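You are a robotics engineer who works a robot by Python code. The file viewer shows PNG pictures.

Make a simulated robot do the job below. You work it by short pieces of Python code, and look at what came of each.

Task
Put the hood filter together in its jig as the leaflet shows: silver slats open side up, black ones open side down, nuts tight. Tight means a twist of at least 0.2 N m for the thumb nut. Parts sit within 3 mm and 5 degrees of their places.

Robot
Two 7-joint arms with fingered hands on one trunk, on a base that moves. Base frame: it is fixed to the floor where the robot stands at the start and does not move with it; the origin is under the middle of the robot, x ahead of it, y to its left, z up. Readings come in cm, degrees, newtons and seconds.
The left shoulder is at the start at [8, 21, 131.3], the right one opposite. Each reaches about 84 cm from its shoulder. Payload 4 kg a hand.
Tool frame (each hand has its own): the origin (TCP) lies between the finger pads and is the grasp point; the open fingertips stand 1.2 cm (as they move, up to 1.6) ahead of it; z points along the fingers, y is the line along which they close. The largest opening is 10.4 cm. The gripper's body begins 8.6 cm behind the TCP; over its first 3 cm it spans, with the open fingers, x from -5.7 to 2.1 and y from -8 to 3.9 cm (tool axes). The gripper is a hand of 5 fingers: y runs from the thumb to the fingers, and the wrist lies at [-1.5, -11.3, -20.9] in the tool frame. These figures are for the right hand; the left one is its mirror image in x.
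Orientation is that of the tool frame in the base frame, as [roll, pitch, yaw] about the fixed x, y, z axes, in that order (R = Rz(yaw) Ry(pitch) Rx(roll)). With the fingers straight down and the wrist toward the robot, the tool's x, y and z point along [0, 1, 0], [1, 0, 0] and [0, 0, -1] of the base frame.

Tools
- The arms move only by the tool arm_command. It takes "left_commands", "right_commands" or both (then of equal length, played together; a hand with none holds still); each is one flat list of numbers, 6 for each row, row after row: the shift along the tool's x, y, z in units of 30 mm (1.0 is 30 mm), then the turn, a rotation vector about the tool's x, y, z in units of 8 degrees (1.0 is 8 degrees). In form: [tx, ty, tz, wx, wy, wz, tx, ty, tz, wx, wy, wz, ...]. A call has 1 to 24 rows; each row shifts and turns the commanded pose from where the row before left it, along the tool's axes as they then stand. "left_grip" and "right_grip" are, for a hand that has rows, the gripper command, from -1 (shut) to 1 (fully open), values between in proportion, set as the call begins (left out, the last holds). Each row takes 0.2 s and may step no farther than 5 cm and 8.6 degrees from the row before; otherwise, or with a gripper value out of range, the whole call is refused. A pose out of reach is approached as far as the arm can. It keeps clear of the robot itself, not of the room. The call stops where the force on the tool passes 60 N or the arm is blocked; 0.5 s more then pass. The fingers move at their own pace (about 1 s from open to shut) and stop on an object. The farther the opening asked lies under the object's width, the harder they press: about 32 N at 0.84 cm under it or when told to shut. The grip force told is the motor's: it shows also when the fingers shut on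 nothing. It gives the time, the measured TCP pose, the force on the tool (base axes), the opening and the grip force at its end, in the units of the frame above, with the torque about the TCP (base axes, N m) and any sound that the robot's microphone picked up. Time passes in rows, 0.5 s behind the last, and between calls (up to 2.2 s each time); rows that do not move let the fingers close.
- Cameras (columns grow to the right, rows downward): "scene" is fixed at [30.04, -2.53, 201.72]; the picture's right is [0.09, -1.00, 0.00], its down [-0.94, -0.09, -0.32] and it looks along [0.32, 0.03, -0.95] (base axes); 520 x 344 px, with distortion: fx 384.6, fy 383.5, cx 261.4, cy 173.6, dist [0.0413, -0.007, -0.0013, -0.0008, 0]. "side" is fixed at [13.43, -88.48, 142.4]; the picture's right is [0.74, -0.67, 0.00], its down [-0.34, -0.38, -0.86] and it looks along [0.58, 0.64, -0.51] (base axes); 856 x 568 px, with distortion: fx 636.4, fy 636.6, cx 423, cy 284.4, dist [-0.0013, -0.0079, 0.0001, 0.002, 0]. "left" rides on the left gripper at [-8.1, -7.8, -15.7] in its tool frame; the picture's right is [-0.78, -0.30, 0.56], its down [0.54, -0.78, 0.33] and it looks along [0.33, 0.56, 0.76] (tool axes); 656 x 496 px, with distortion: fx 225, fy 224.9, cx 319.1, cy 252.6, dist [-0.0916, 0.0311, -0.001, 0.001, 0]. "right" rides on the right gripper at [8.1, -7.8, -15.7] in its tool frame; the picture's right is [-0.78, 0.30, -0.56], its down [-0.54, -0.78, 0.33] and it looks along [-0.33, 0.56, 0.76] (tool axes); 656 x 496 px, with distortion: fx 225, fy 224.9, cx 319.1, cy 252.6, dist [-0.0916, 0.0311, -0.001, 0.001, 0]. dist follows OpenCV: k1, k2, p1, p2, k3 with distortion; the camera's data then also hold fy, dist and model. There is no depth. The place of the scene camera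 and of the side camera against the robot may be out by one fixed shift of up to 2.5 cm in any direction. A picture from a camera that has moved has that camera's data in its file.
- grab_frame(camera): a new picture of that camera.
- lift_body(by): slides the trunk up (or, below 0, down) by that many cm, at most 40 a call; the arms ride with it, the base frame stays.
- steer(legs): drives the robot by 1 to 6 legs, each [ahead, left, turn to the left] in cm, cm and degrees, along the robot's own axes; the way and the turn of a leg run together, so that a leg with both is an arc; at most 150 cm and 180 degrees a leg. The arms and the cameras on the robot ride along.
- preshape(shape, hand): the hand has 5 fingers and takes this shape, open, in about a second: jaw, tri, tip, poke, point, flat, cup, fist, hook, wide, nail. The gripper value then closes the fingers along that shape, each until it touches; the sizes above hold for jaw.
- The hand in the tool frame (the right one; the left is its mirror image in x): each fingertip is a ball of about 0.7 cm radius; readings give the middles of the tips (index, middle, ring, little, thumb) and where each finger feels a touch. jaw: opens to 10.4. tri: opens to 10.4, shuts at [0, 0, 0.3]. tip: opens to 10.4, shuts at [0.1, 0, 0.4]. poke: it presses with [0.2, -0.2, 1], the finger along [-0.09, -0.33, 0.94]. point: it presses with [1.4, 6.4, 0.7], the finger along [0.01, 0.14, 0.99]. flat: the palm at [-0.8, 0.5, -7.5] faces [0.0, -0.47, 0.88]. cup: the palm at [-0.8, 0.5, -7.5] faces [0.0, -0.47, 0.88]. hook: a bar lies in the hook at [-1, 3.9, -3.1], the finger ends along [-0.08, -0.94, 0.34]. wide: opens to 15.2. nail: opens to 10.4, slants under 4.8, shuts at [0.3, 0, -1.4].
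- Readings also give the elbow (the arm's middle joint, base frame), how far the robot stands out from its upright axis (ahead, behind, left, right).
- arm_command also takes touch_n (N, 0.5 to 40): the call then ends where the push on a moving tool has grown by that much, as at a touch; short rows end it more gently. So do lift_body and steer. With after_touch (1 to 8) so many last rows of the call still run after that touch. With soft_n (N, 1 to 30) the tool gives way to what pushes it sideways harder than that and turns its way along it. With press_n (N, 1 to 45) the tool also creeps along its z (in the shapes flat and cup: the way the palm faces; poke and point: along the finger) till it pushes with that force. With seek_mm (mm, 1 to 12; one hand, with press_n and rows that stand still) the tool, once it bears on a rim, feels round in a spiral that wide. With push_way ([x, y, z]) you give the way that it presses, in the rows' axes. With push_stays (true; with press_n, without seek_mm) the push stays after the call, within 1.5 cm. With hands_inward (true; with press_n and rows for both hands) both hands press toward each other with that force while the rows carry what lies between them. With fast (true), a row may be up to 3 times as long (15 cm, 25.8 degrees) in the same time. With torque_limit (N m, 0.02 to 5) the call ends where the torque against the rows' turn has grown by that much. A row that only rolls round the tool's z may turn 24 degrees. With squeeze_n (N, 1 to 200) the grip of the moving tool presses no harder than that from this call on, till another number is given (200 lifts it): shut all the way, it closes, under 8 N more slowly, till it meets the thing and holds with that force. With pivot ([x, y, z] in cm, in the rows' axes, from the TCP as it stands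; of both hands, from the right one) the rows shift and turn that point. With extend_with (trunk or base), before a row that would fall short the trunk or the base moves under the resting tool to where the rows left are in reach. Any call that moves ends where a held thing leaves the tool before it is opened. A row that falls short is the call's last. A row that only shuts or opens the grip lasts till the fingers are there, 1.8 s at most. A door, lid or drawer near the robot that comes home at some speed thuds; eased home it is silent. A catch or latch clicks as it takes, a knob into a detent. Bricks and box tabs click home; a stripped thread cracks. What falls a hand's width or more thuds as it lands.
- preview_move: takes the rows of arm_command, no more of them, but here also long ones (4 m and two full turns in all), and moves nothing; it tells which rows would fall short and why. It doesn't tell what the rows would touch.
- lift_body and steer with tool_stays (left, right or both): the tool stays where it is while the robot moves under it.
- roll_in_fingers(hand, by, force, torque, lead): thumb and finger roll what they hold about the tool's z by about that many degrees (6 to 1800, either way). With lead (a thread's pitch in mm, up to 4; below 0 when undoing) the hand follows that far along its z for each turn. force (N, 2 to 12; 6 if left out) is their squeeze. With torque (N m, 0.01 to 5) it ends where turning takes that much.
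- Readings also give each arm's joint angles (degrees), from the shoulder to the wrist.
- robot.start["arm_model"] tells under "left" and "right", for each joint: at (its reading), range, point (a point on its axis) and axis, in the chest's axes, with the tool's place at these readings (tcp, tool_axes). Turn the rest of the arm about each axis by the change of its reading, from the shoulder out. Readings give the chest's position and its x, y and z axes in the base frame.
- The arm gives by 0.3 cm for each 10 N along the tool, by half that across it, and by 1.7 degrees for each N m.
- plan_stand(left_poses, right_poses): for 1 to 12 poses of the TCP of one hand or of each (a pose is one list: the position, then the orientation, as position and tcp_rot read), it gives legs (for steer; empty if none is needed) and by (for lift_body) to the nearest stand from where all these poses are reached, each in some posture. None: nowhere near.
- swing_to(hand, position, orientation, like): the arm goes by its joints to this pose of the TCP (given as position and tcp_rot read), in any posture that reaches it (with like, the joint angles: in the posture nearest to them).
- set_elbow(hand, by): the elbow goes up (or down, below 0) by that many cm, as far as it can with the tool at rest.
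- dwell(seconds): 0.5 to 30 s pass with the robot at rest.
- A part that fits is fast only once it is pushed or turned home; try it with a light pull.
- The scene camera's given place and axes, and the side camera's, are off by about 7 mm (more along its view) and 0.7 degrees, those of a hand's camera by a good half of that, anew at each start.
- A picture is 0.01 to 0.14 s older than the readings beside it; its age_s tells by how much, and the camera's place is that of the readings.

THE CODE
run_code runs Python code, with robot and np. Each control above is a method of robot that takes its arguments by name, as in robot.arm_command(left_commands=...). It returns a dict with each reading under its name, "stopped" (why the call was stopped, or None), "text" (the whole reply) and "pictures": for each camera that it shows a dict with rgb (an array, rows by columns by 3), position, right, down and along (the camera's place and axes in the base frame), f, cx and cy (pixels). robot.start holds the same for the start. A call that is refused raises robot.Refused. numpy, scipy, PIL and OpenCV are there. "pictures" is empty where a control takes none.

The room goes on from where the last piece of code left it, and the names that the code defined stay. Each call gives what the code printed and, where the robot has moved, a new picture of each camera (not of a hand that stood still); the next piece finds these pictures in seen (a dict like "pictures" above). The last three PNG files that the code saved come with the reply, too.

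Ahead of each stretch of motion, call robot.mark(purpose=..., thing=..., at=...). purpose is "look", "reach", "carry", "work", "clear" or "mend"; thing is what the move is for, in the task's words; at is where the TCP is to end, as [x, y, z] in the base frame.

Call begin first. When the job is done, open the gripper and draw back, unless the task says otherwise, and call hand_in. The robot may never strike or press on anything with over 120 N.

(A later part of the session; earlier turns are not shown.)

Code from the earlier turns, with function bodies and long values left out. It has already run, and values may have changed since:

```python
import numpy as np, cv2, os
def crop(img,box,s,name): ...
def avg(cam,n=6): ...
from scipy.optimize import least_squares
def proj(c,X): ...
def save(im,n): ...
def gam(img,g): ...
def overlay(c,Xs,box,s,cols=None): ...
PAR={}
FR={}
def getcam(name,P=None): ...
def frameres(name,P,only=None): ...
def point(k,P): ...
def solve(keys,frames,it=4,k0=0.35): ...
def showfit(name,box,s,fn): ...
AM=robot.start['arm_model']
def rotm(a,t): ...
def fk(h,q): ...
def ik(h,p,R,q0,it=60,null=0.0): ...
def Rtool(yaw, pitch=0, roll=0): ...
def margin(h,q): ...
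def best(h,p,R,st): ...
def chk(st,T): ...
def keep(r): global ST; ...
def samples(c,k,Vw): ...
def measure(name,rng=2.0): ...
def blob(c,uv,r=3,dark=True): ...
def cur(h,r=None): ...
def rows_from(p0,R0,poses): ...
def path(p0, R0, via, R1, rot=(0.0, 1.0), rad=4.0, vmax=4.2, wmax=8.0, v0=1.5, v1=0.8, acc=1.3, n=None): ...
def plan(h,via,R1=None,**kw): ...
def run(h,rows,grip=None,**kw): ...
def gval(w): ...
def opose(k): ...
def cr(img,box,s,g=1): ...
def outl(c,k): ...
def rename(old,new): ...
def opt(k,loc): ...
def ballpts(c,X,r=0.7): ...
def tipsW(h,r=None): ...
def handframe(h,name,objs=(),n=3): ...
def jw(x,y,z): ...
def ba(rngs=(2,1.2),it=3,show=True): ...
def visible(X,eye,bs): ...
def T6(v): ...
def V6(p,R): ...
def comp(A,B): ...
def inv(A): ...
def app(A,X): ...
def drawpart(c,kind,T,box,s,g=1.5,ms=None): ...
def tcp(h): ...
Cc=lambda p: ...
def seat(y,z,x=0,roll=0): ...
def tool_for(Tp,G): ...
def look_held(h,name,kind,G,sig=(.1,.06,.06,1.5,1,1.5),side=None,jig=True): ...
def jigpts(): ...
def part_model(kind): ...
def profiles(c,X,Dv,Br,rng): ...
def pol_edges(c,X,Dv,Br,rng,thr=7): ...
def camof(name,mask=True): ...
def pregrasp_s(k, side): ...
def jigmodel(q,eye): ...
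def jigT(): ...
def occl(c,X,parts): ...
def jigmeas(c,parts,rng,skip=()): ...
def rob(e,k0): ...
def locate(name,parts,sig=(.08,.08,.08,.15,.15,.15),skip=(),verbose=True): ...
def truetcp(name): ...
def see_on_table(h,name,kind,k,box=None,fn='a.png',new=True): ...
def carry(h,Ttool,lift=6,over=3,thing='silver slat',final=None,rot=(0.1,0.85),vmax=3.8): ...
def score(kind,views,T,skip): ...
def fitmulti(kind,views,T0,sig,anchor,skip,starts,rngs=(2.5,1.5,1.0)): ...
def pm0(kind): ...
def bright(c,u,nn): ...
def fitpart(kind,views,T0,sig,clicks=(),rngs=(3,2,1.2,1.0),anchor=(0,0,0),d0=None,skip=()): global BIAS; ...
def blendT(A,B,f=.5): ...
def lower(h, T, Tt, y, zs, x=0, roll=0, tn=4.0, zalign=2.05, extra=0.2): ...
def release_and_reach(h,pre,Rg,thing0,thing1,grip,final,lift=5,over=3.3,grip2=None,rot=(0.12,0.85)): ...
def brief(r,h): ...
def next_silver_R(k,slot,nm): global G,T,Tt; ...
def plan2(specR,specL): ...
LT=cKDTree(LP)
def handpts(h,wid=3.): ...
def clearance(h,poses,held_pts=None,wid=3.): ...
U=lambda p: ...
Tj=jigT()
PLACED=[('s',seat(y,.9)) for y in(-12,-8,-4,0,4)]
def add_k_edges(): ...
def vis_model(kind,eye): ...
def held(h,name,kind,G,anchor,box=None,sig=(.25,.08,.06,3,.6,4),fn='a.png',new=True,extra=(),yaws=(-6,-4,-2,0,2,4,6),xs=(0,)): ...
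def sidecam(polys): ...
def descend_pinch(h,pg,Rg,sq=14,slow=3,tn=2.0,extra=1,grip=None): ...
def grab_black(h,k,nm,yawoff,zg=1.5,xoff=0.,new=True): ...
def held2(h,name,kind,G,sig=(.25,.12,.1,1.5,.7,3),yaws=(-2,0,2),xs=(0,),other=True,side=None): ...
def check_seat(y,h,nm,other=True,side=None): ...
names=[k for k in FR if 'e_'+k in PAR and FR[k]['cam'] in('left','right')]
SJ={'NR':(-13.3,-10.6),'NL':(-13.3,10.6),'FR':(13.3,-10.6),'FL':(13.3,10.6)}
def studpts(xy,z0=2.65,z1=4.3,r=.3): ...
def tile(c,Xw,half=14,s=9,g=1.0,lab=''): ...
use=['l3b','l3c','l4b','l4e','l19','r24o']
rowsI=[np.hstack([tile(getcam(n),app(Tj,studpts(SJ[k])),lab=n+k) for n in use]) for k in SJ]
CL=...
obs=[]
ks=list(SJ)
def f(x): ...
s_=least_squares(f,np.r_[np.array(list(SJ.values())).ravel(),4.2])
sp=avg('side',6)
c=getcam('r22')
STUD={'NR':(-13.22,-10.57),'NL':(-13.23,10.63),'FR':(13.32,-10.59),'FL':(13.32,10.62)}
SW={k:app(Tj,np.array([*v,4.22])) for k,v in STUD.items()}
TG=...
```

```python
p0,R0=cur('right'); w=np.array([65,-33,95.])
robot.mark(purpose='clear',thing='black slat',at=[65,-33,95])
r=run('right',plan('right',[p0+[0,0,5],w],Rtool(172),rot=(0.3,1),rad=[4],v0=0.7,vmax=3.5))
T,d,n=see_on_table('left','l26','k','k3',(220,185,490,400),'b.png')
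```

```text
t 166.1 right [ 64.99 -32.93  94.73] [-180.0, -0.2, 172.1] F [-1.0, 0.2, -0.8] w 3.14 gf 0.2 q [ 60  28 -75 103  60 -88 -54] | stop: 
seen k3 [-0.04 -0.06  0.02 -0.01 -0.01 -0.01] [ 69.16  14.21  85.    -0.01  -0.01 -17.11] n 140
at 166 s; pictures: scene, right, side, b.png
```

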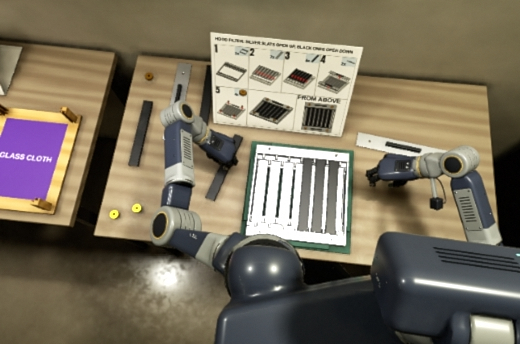

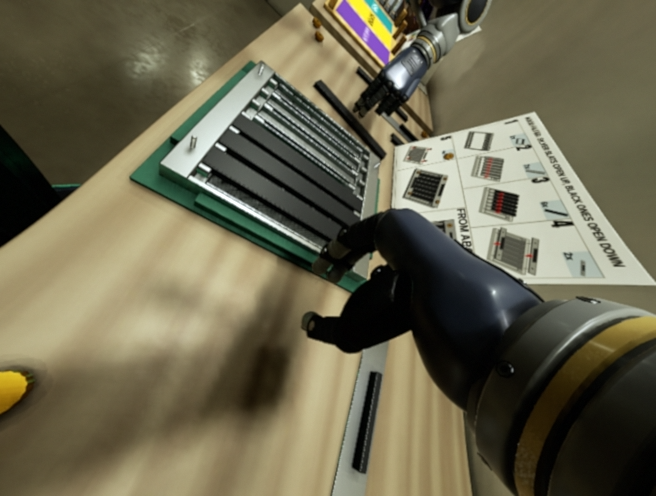

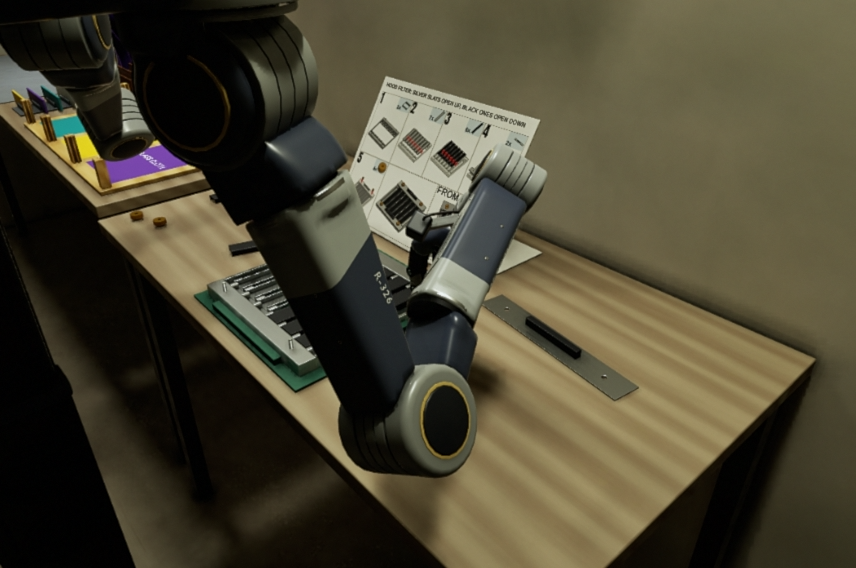

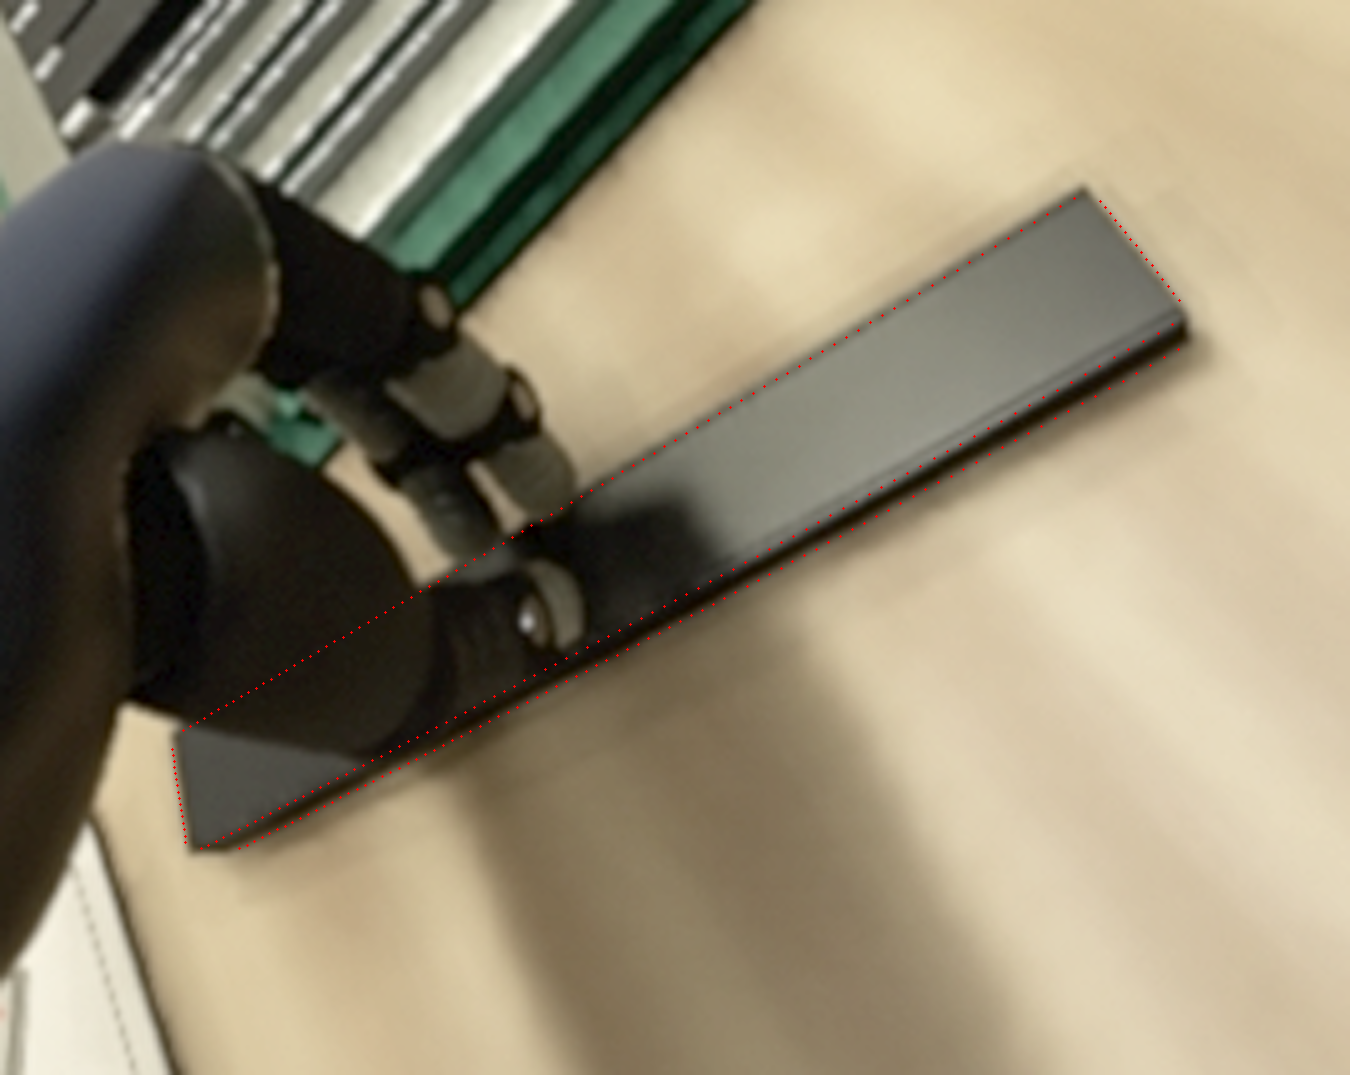

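```python
robot.mark(purpose='reach',thing='black slat',at=[69.16,14.21,86.5])
Gk=grab_black('left','k3','l26',0,zg=1.5,new=False)
if Gk is not None and 2.3<ST['left_grip_width']<3.0:
    Tt_=tool_for(seat(2,3.5),Gk); print(V6(*Tt_))
    p0,R0=cur('left');tgt,Rg=Tt_
    poses=path(p0,R0,[p0+[0,0,6.5],tgt+[0,0,3],tgt],Rg,rot=(0.15,.85),rad=[4.,2.7],v0=.7,v1=.6,vmax=3.5)
    hp=app(Gk,np.array([[x,y,z] for x in(-11.5,-6,0,6,11.5) for y in(-1.4,1.4) for z in (0,1.2)]))
    print(len(poses),clearance('left',poses,hp))
    P=np.array([app(T_,hp) for T_ in poses]); 
    for T_ in poses: 
        e=app(inv(Tj),app(comp(T_,Gk),np.array([[-11.5,0,0],[11.5,0,0]]))); print(e.round(1).tolist())
```

```text
seen k3 [-0.04 -0.06  0.02 -0.01 -0.01 -0.01] [ 69.16  14.21  85.    -0.01  -0.01 -17.11] n 140
t 167.9 left [69.2  14.26 86.58] [179.9, 0.0, -16.8] F [-0.3, 0.0, -0.3] w 3.46 gf 0.0 q [  58   52  -68   49   79  -98 -121] | stop: 
t 169.2 left [69.2  14.27 86.58] [179.9, 0.0, -16.8] F [-0.7, -0.7, 0.9] w 2.45 gf 12.0 q [  58   52  -68   49   79  -98 -121] | stop: 
      ['left_mean force: [0.08, 0.0, -0.02]', 'left_touch: [[-0.9, 1.49, 0.5], [0.97, 1.53, 0.46], -, -, [-0.05, -1.48, 0.44]]']
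[[-0.89, 1.94, 0.35], [0.82, 1.85, 0.43], [2.54, -0.71, -6.17], [3.63, -0.79, -6.62], [0.0, -2.04, 0.34]]
in hand [   0.15   -0.12    1.59 -179.9     0.01   -0.07]
[ 61.95  -7.79  90.07 179.9    0.01  -1.44]
11 3.5
[[-4.3, 27.2, 1.3], [17.8, 21.1, 1.3]]
[[-4.4, 27.1, 3.7], [17.8, 21.0, 3.7]]
[[-5.0, 25.0, 6.2], [17.3, 19.4, 6.2]]
[[-6.1, 21.4, 6.5], [16.5, 16.7, 6.5]]
[[-7.1, 17.7, 6.5], [15.6, 14.1, 6.5]]
[[-8.2, 14.0, 6.5], [14.7, 11.5, 6.5]]
[[-9.2, 10.2, 6.5], [13.8, 8.9, 6.5]]
[[-10.2, 6.6, 6.5], [12.8, 6.2, 6.5]]
[[-11.1, 3.3, 6.3], [11.9, 3.3, 6.3]]
[[-11.5, 2.1, 4.6], [11.5, 2.1, 4.6]]
[[-11.5, 2.0, 3.5], [11.5, 2.0, 3.5]]
at 169 s; pictures: scene, left, side, b.png
```

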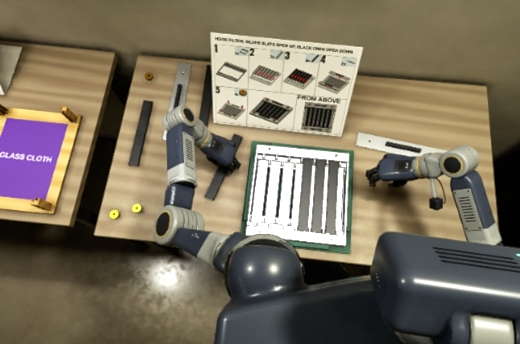

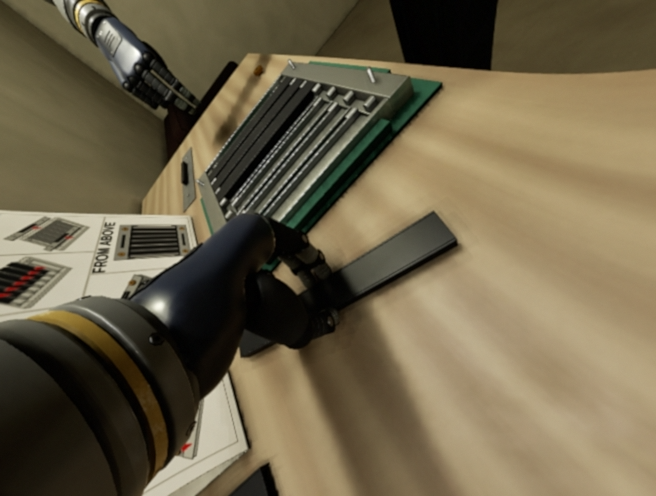

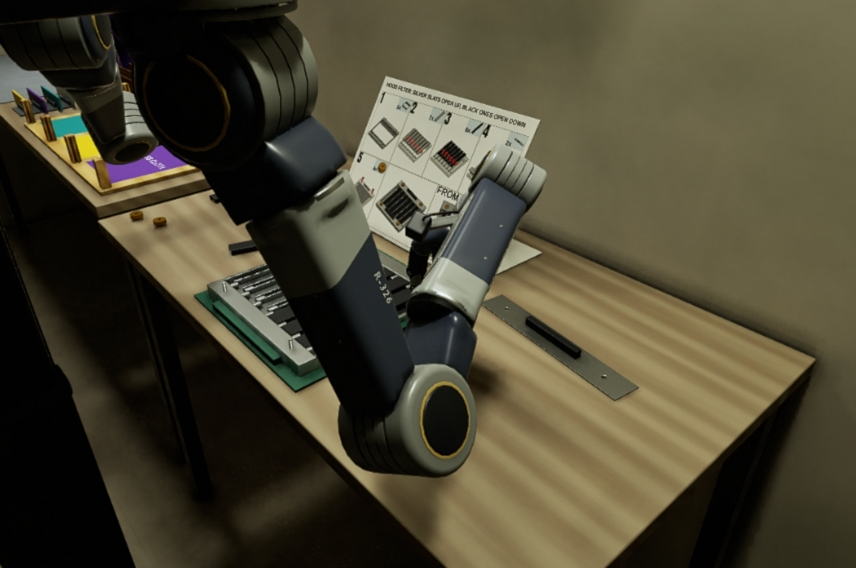

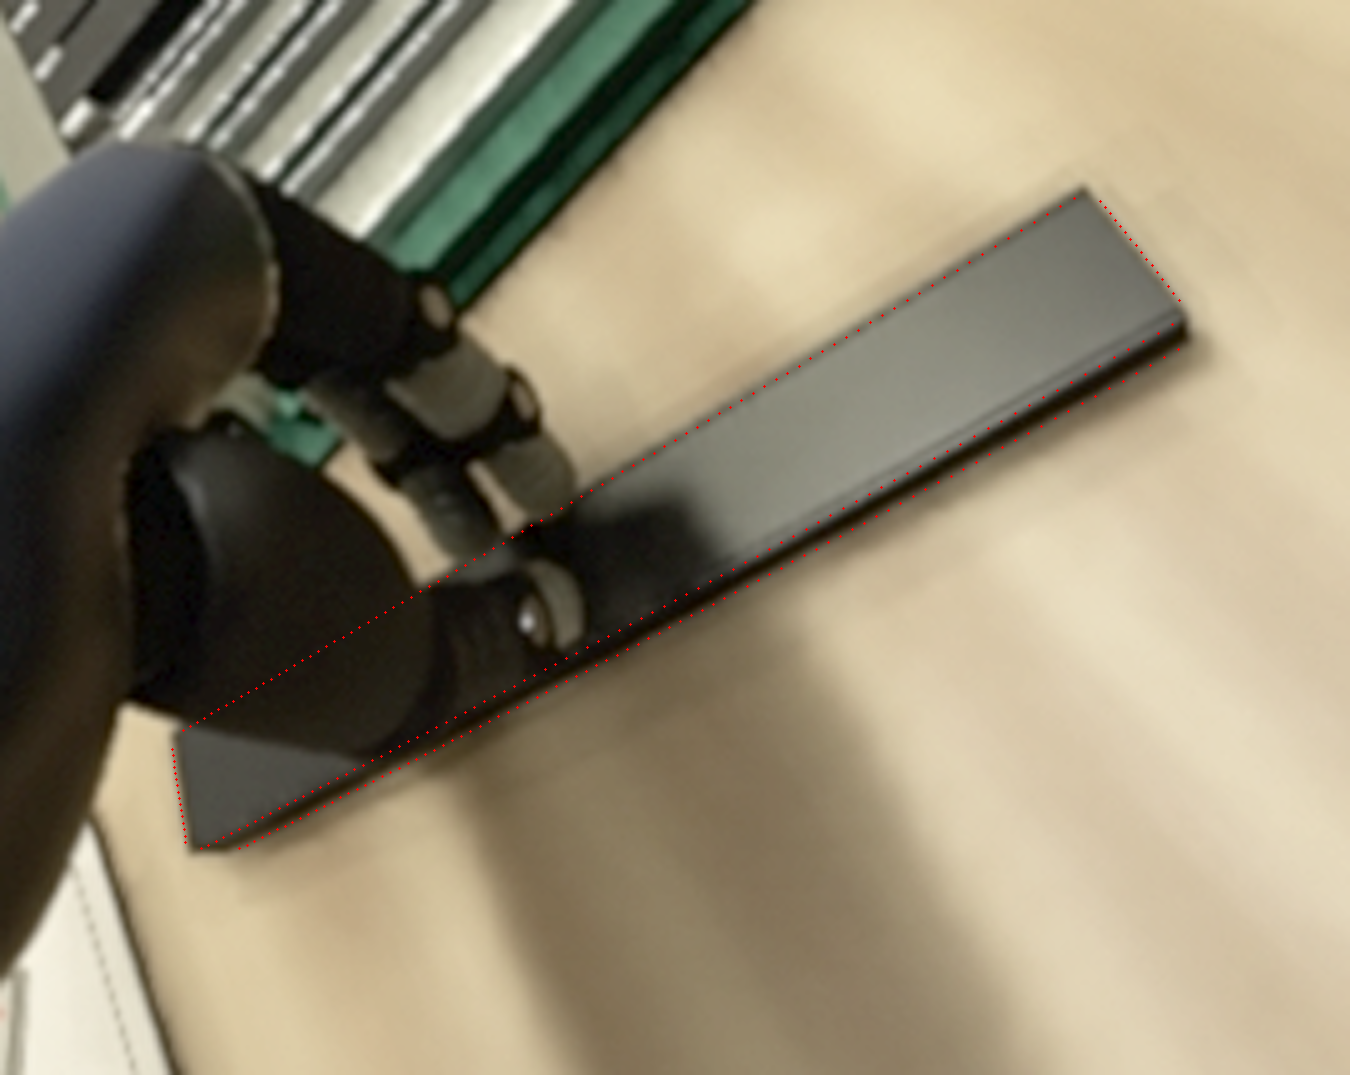

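```python
robot.mark(purpose='carry',thing='black slat',at=[61.95,-7.8,88.8])
r=run('left',rows_from(p0,R0,poses))
T,Tt,G=held2('left','l27','k',Gk)
```

```text
t 172.5 left [61.87 -7.51 89.98] [-179.9, 0.0, -1.8] F [-0.6, -0.8, -0.2] w 2.34 gf 11.8 q [ 74  25 -84  98  61 -91 -75] | stop: 
      ['left_touch: [[-0.87, 1.36, 0.54], [0.79, 1.6, 0.34], -, -, [0.06, -1.63, 0.5]]']
locate l27o [-0.03  0.11 -0.05  0.07  0.17 -0.13] n 214 med 0.16
locate l27 [ 0.01  0.08 -0.03 -0.24 -0.18 -0.41] n 176 med 0.25
  scores [(982, np.float64(-0.4)), (964, np.float64(0.3)), (956, np.float64(-1.4))]
held [-0.08 -0.23 -0.14  0.77 -0.61 -0.4 ] in jig [-0.07  2.21  3.26  0.93 -0.6  -0.26] n [97, 175] ends [21, 32] [0.1  0.16 0.12 0.15]
at 173 s; pictures: scene, left, side, a.png, b.png
```

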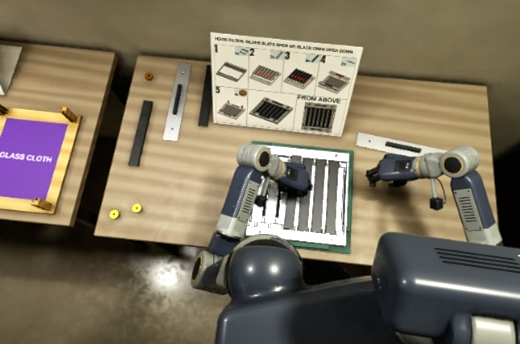

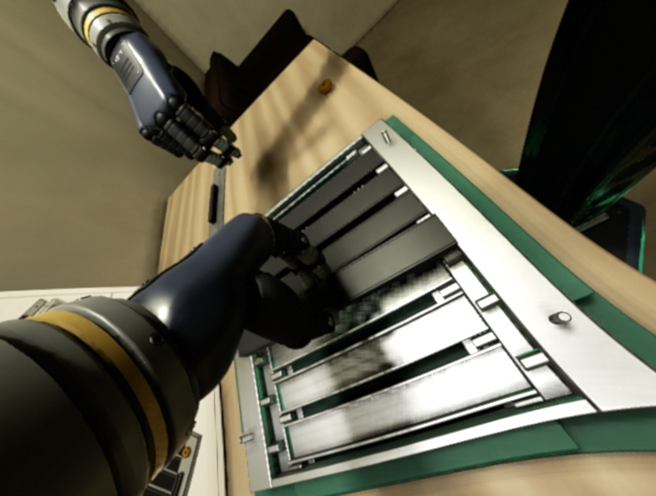

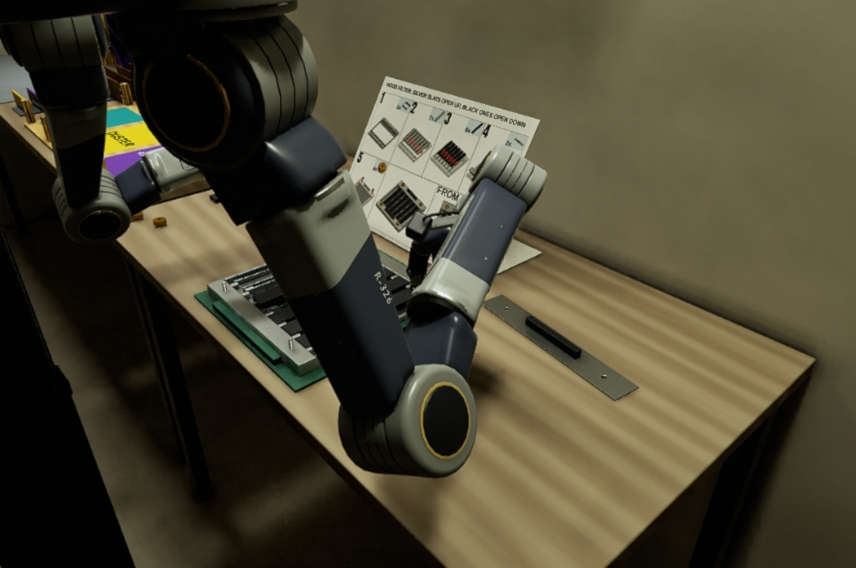

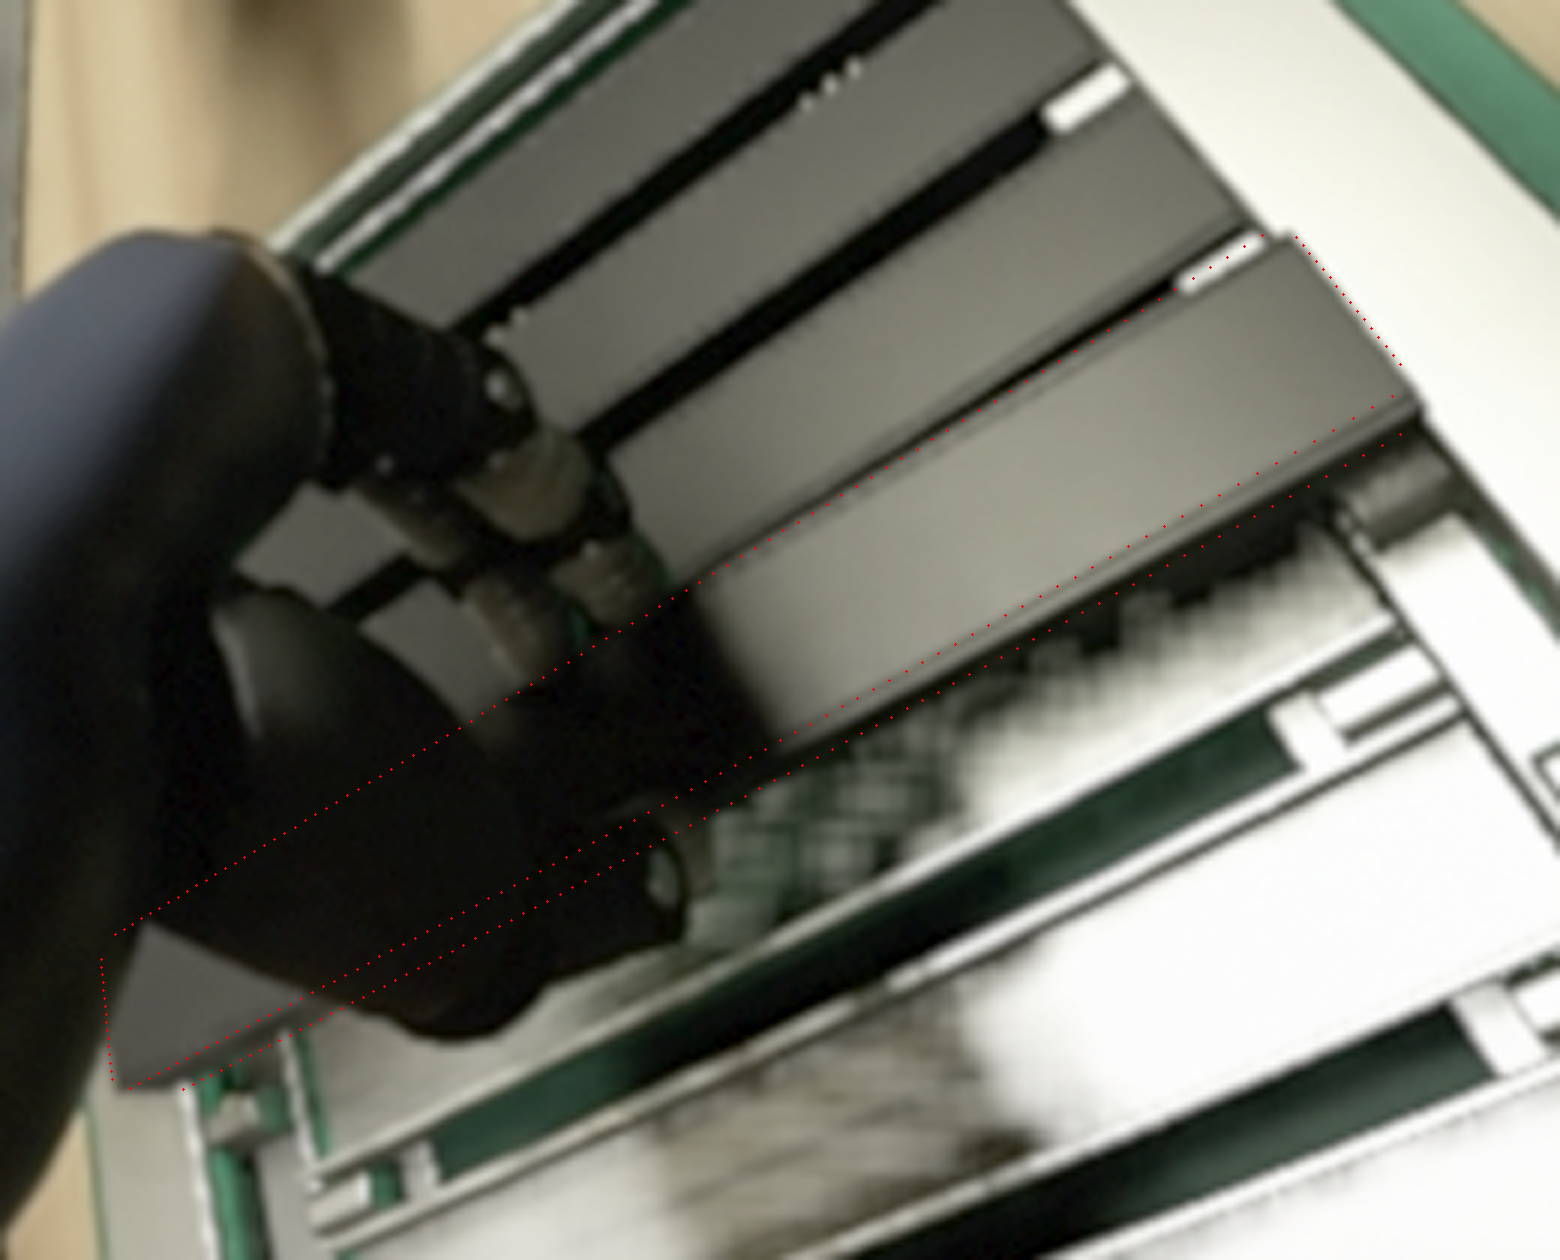

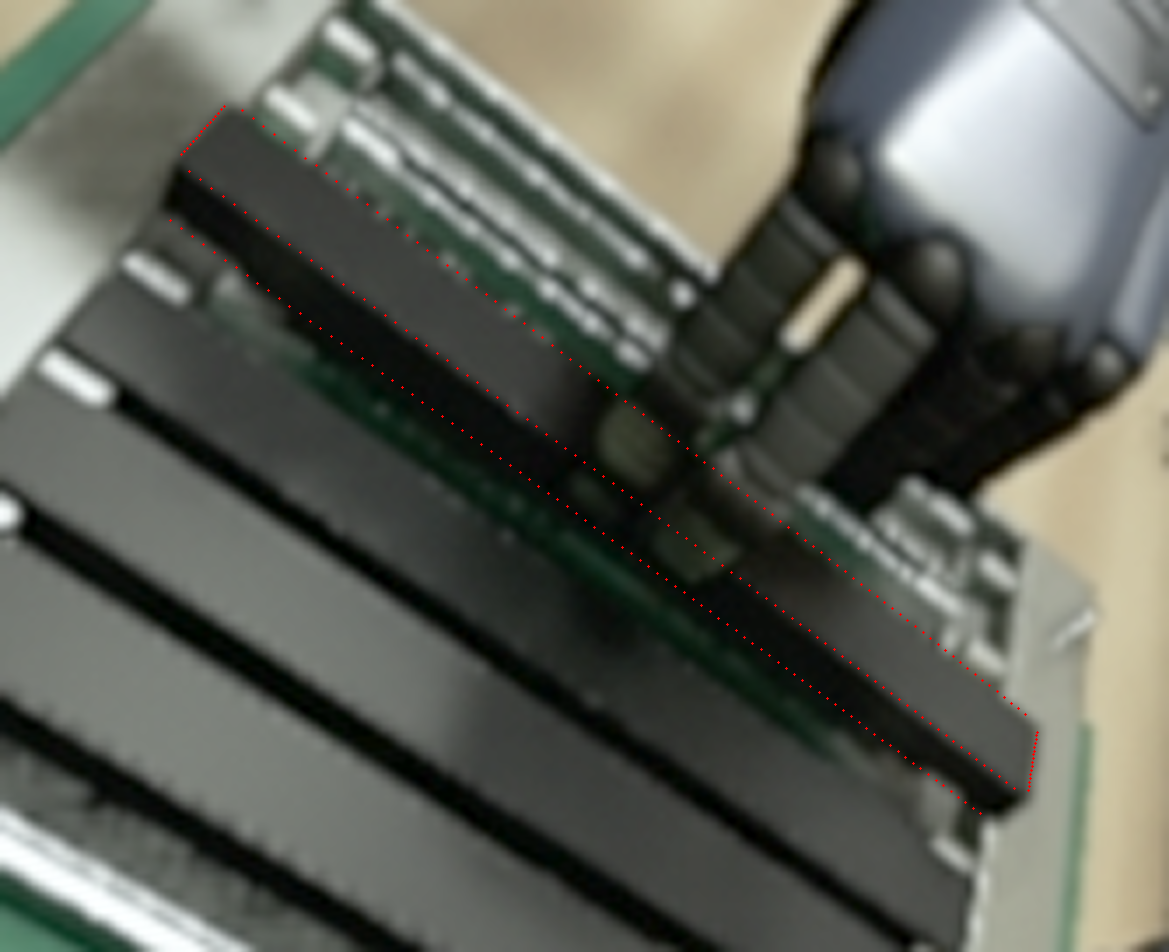

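```python
cl=getcam('l27');co=getcam('l27o')
u=proj(co,app(T,np.array([[-11.5,0,0],[11.5,0,0],[0,0,0]])));bo=(int(u[:,0].min()-25),int(u[:,1].min()-25))
def U_(b,s,p): return np.array(b[:2])+(np.array(p)+.5)/s-.5
clk=[(cl,np.array([-11.5,-1.4,1.2]),U_((220,175),6,(1291,232))),(cl,np.array([-11.5,1.4,1.2]),U_((220,175),6,(1421,402))),(cl,np.array([11.5,1.4,1.2]),U_((220,175),6,(113,1088))),
(co,np.array([-11.5,1.4,1.2]),U_(bo,7,(230,103))),(co,np.array([-11.5,-1.4,1.2]),U_(bo,7,(177,162))),(co,np.array([11.5,1.4,1.2]),U_(bo,7,(1038,724))),(co,np.array([11.5,-1.4,1.2]),U_(bo,7,(1028,795)))]
T2,d,dc,ms=fitpart('k',[cl,co],T,[.3,.3,.2,1.5,1,2],clicks=clk,rngs=(1.2,1.0),anchor=(0,0,1.1))
print(dc,d,V6(*comp(inv(Tj),T2)))
save(drawpart(cl,'k',T2,(220,175,480,385),6),'a.png')
Xw,uu=locate('l27',PLACED+[('k',T2)])['dbg']
save(overlay(getcam('l27'),[Xw],(220,100,656,496),3),'b.png')
```

```text
[ 0.01  0.02 -0.04 -1.31 -0.43 -0.68] [-0.02  0.06 -0.07 -0.58 -0.45 -0.6 ] [-0.09  2.26  3.19  0.35 -1.04 -0.86]
locate l27 [ 0.01  0.08 -0.03 -0.24 -0.18 -0.41] n 176 med 0.24
at 173 s; pictures: a.png, b.png
```

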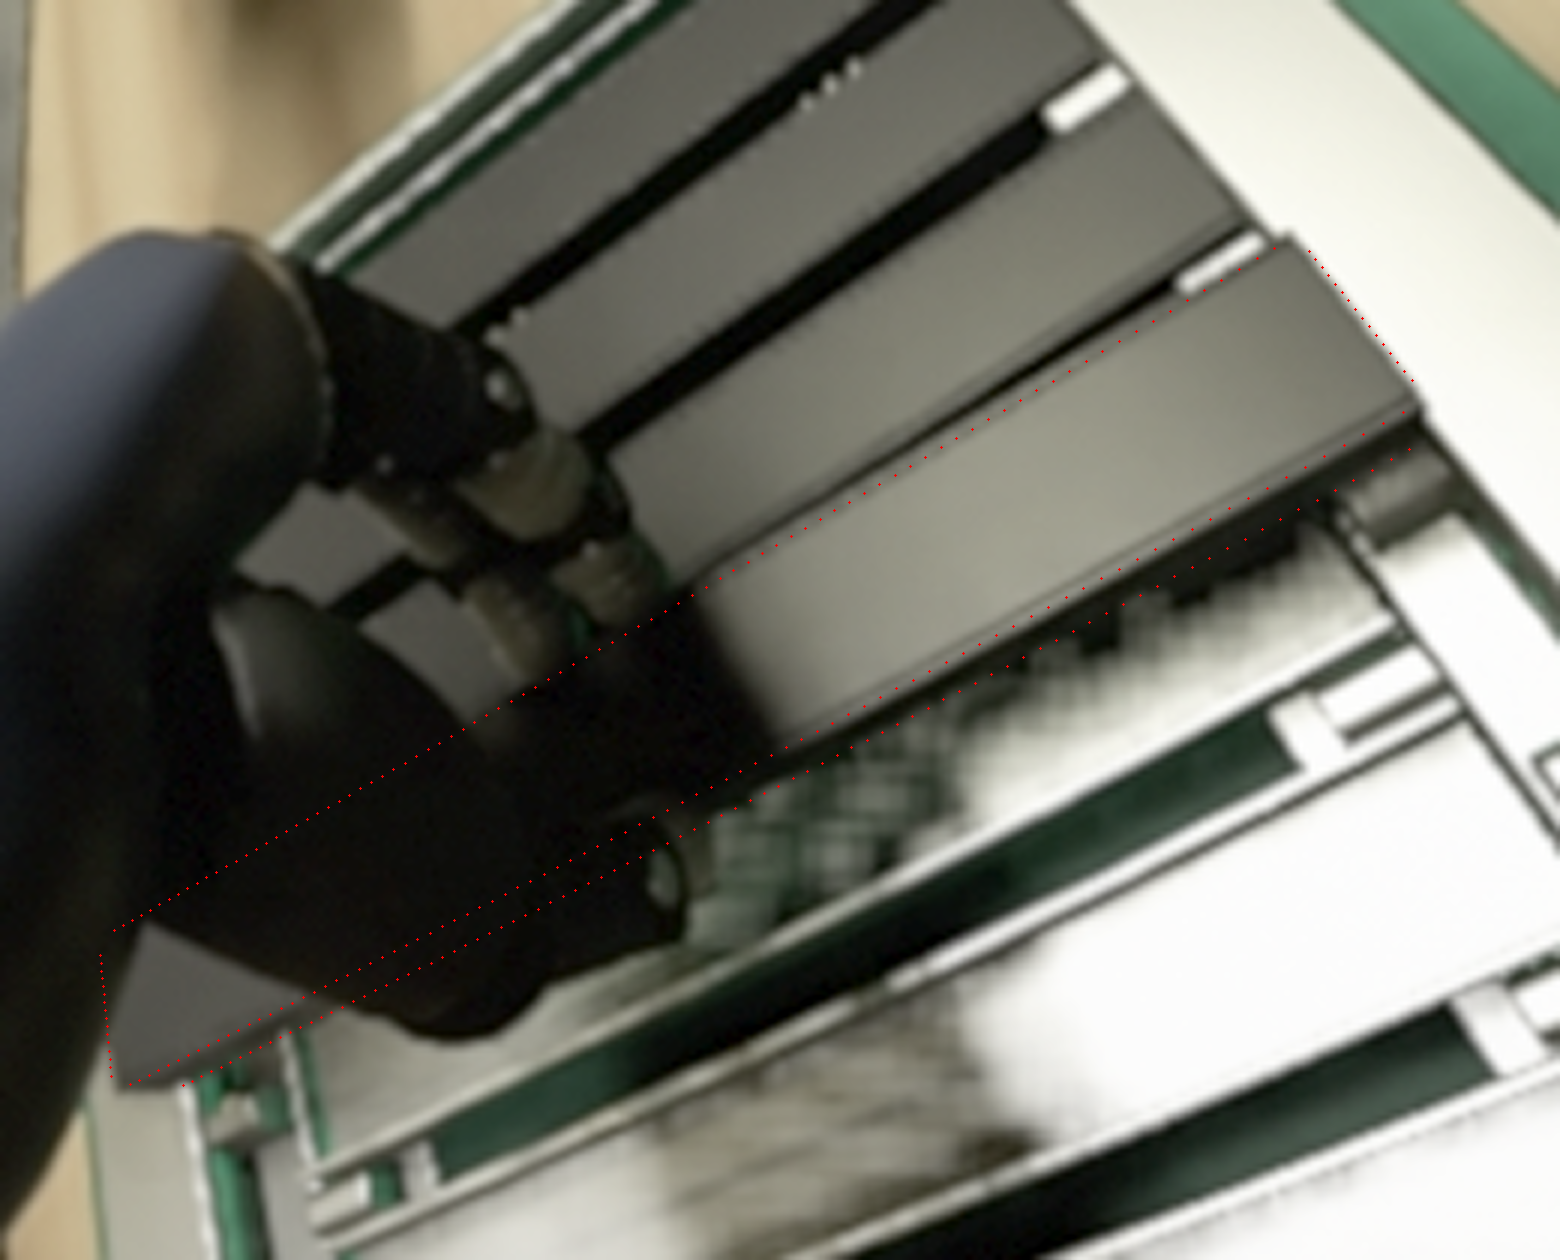

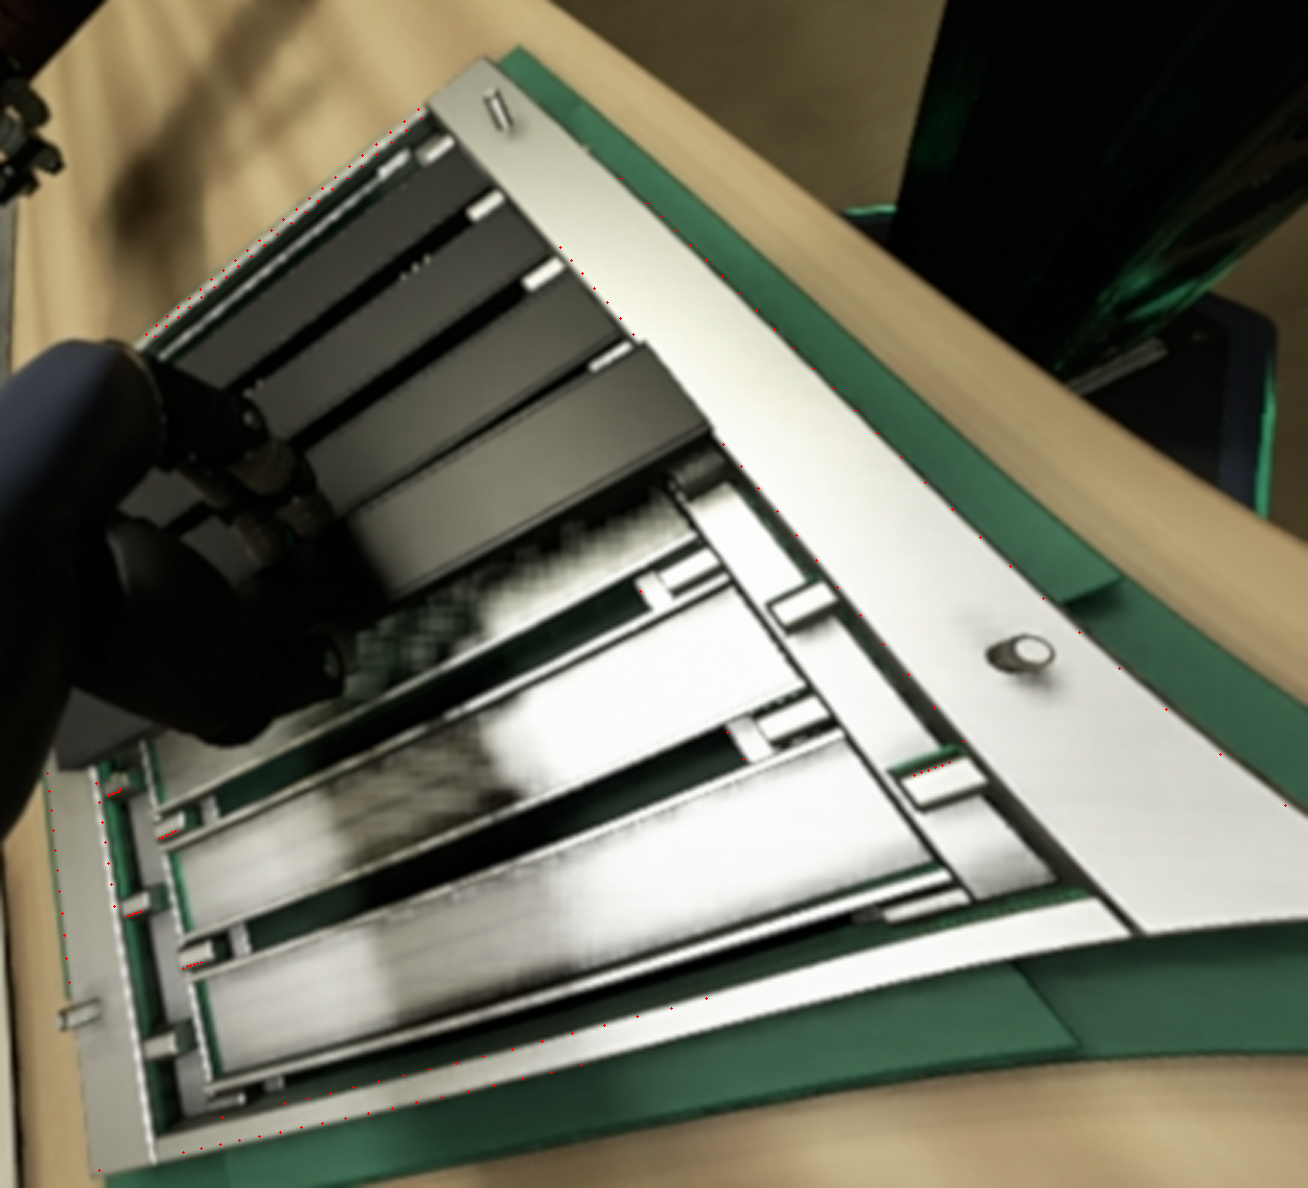

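```python
Tt=truetcp('l27'); Tm=comp(Tj,T6([-0.09,2.25,3.21,0,-0.8,-0.7]))
r=lower('left',Tm,Tt,2.07,2.22,x=-0.06,roll=0,tn=3,zalign=2.7,extra=0)
T,Tt,G=held2('left','l28','k',comp(inv(Tt),T2),sig=(.15,.1,.06,.7,.7,1.5),yaws=(-1,0,1))
```

```text
t 174.3 left [61.82 -7.89 89.11] [180.0, 0.6, -1.2] F [2.1, -0.8, 1.0] w 2.38 gf 11.8 q [ 74  24 -84  97  60 -91 -75] | stop: stopped in row 6 (left hand): the force on the tool changed by as much as was asked; the commanded pose now li
      ['left_touch: [[-0.94, 1.38, 0.52], [0.82, 1.28, 0.37], -, -, [0.02, -1.61, 0.49]]']
locate l28o [-0.03  0.12 -0.04  0.07  0.15 -0.12] n 219 med 0.18
locate l28 [ 0.02 -0.02  0.05  0.02  0.16  0.12] n 188 med 0.18
  scores [(985, np.float64(0.0)), (794, np.float64(1.0)), (762, np.float64(0.9))]
held [ 0.15  0.29  0.07 -0.43  0.57  0.02] in jig [-0.15  1.99  2.33 -0.03  0.17 -0.9 ] n [87, 146] ends [22, 32] [ 0.11  0.18 -0.21  0.1 ]
at 174 s; pictures: scene, left, side, a.png, b.png
```

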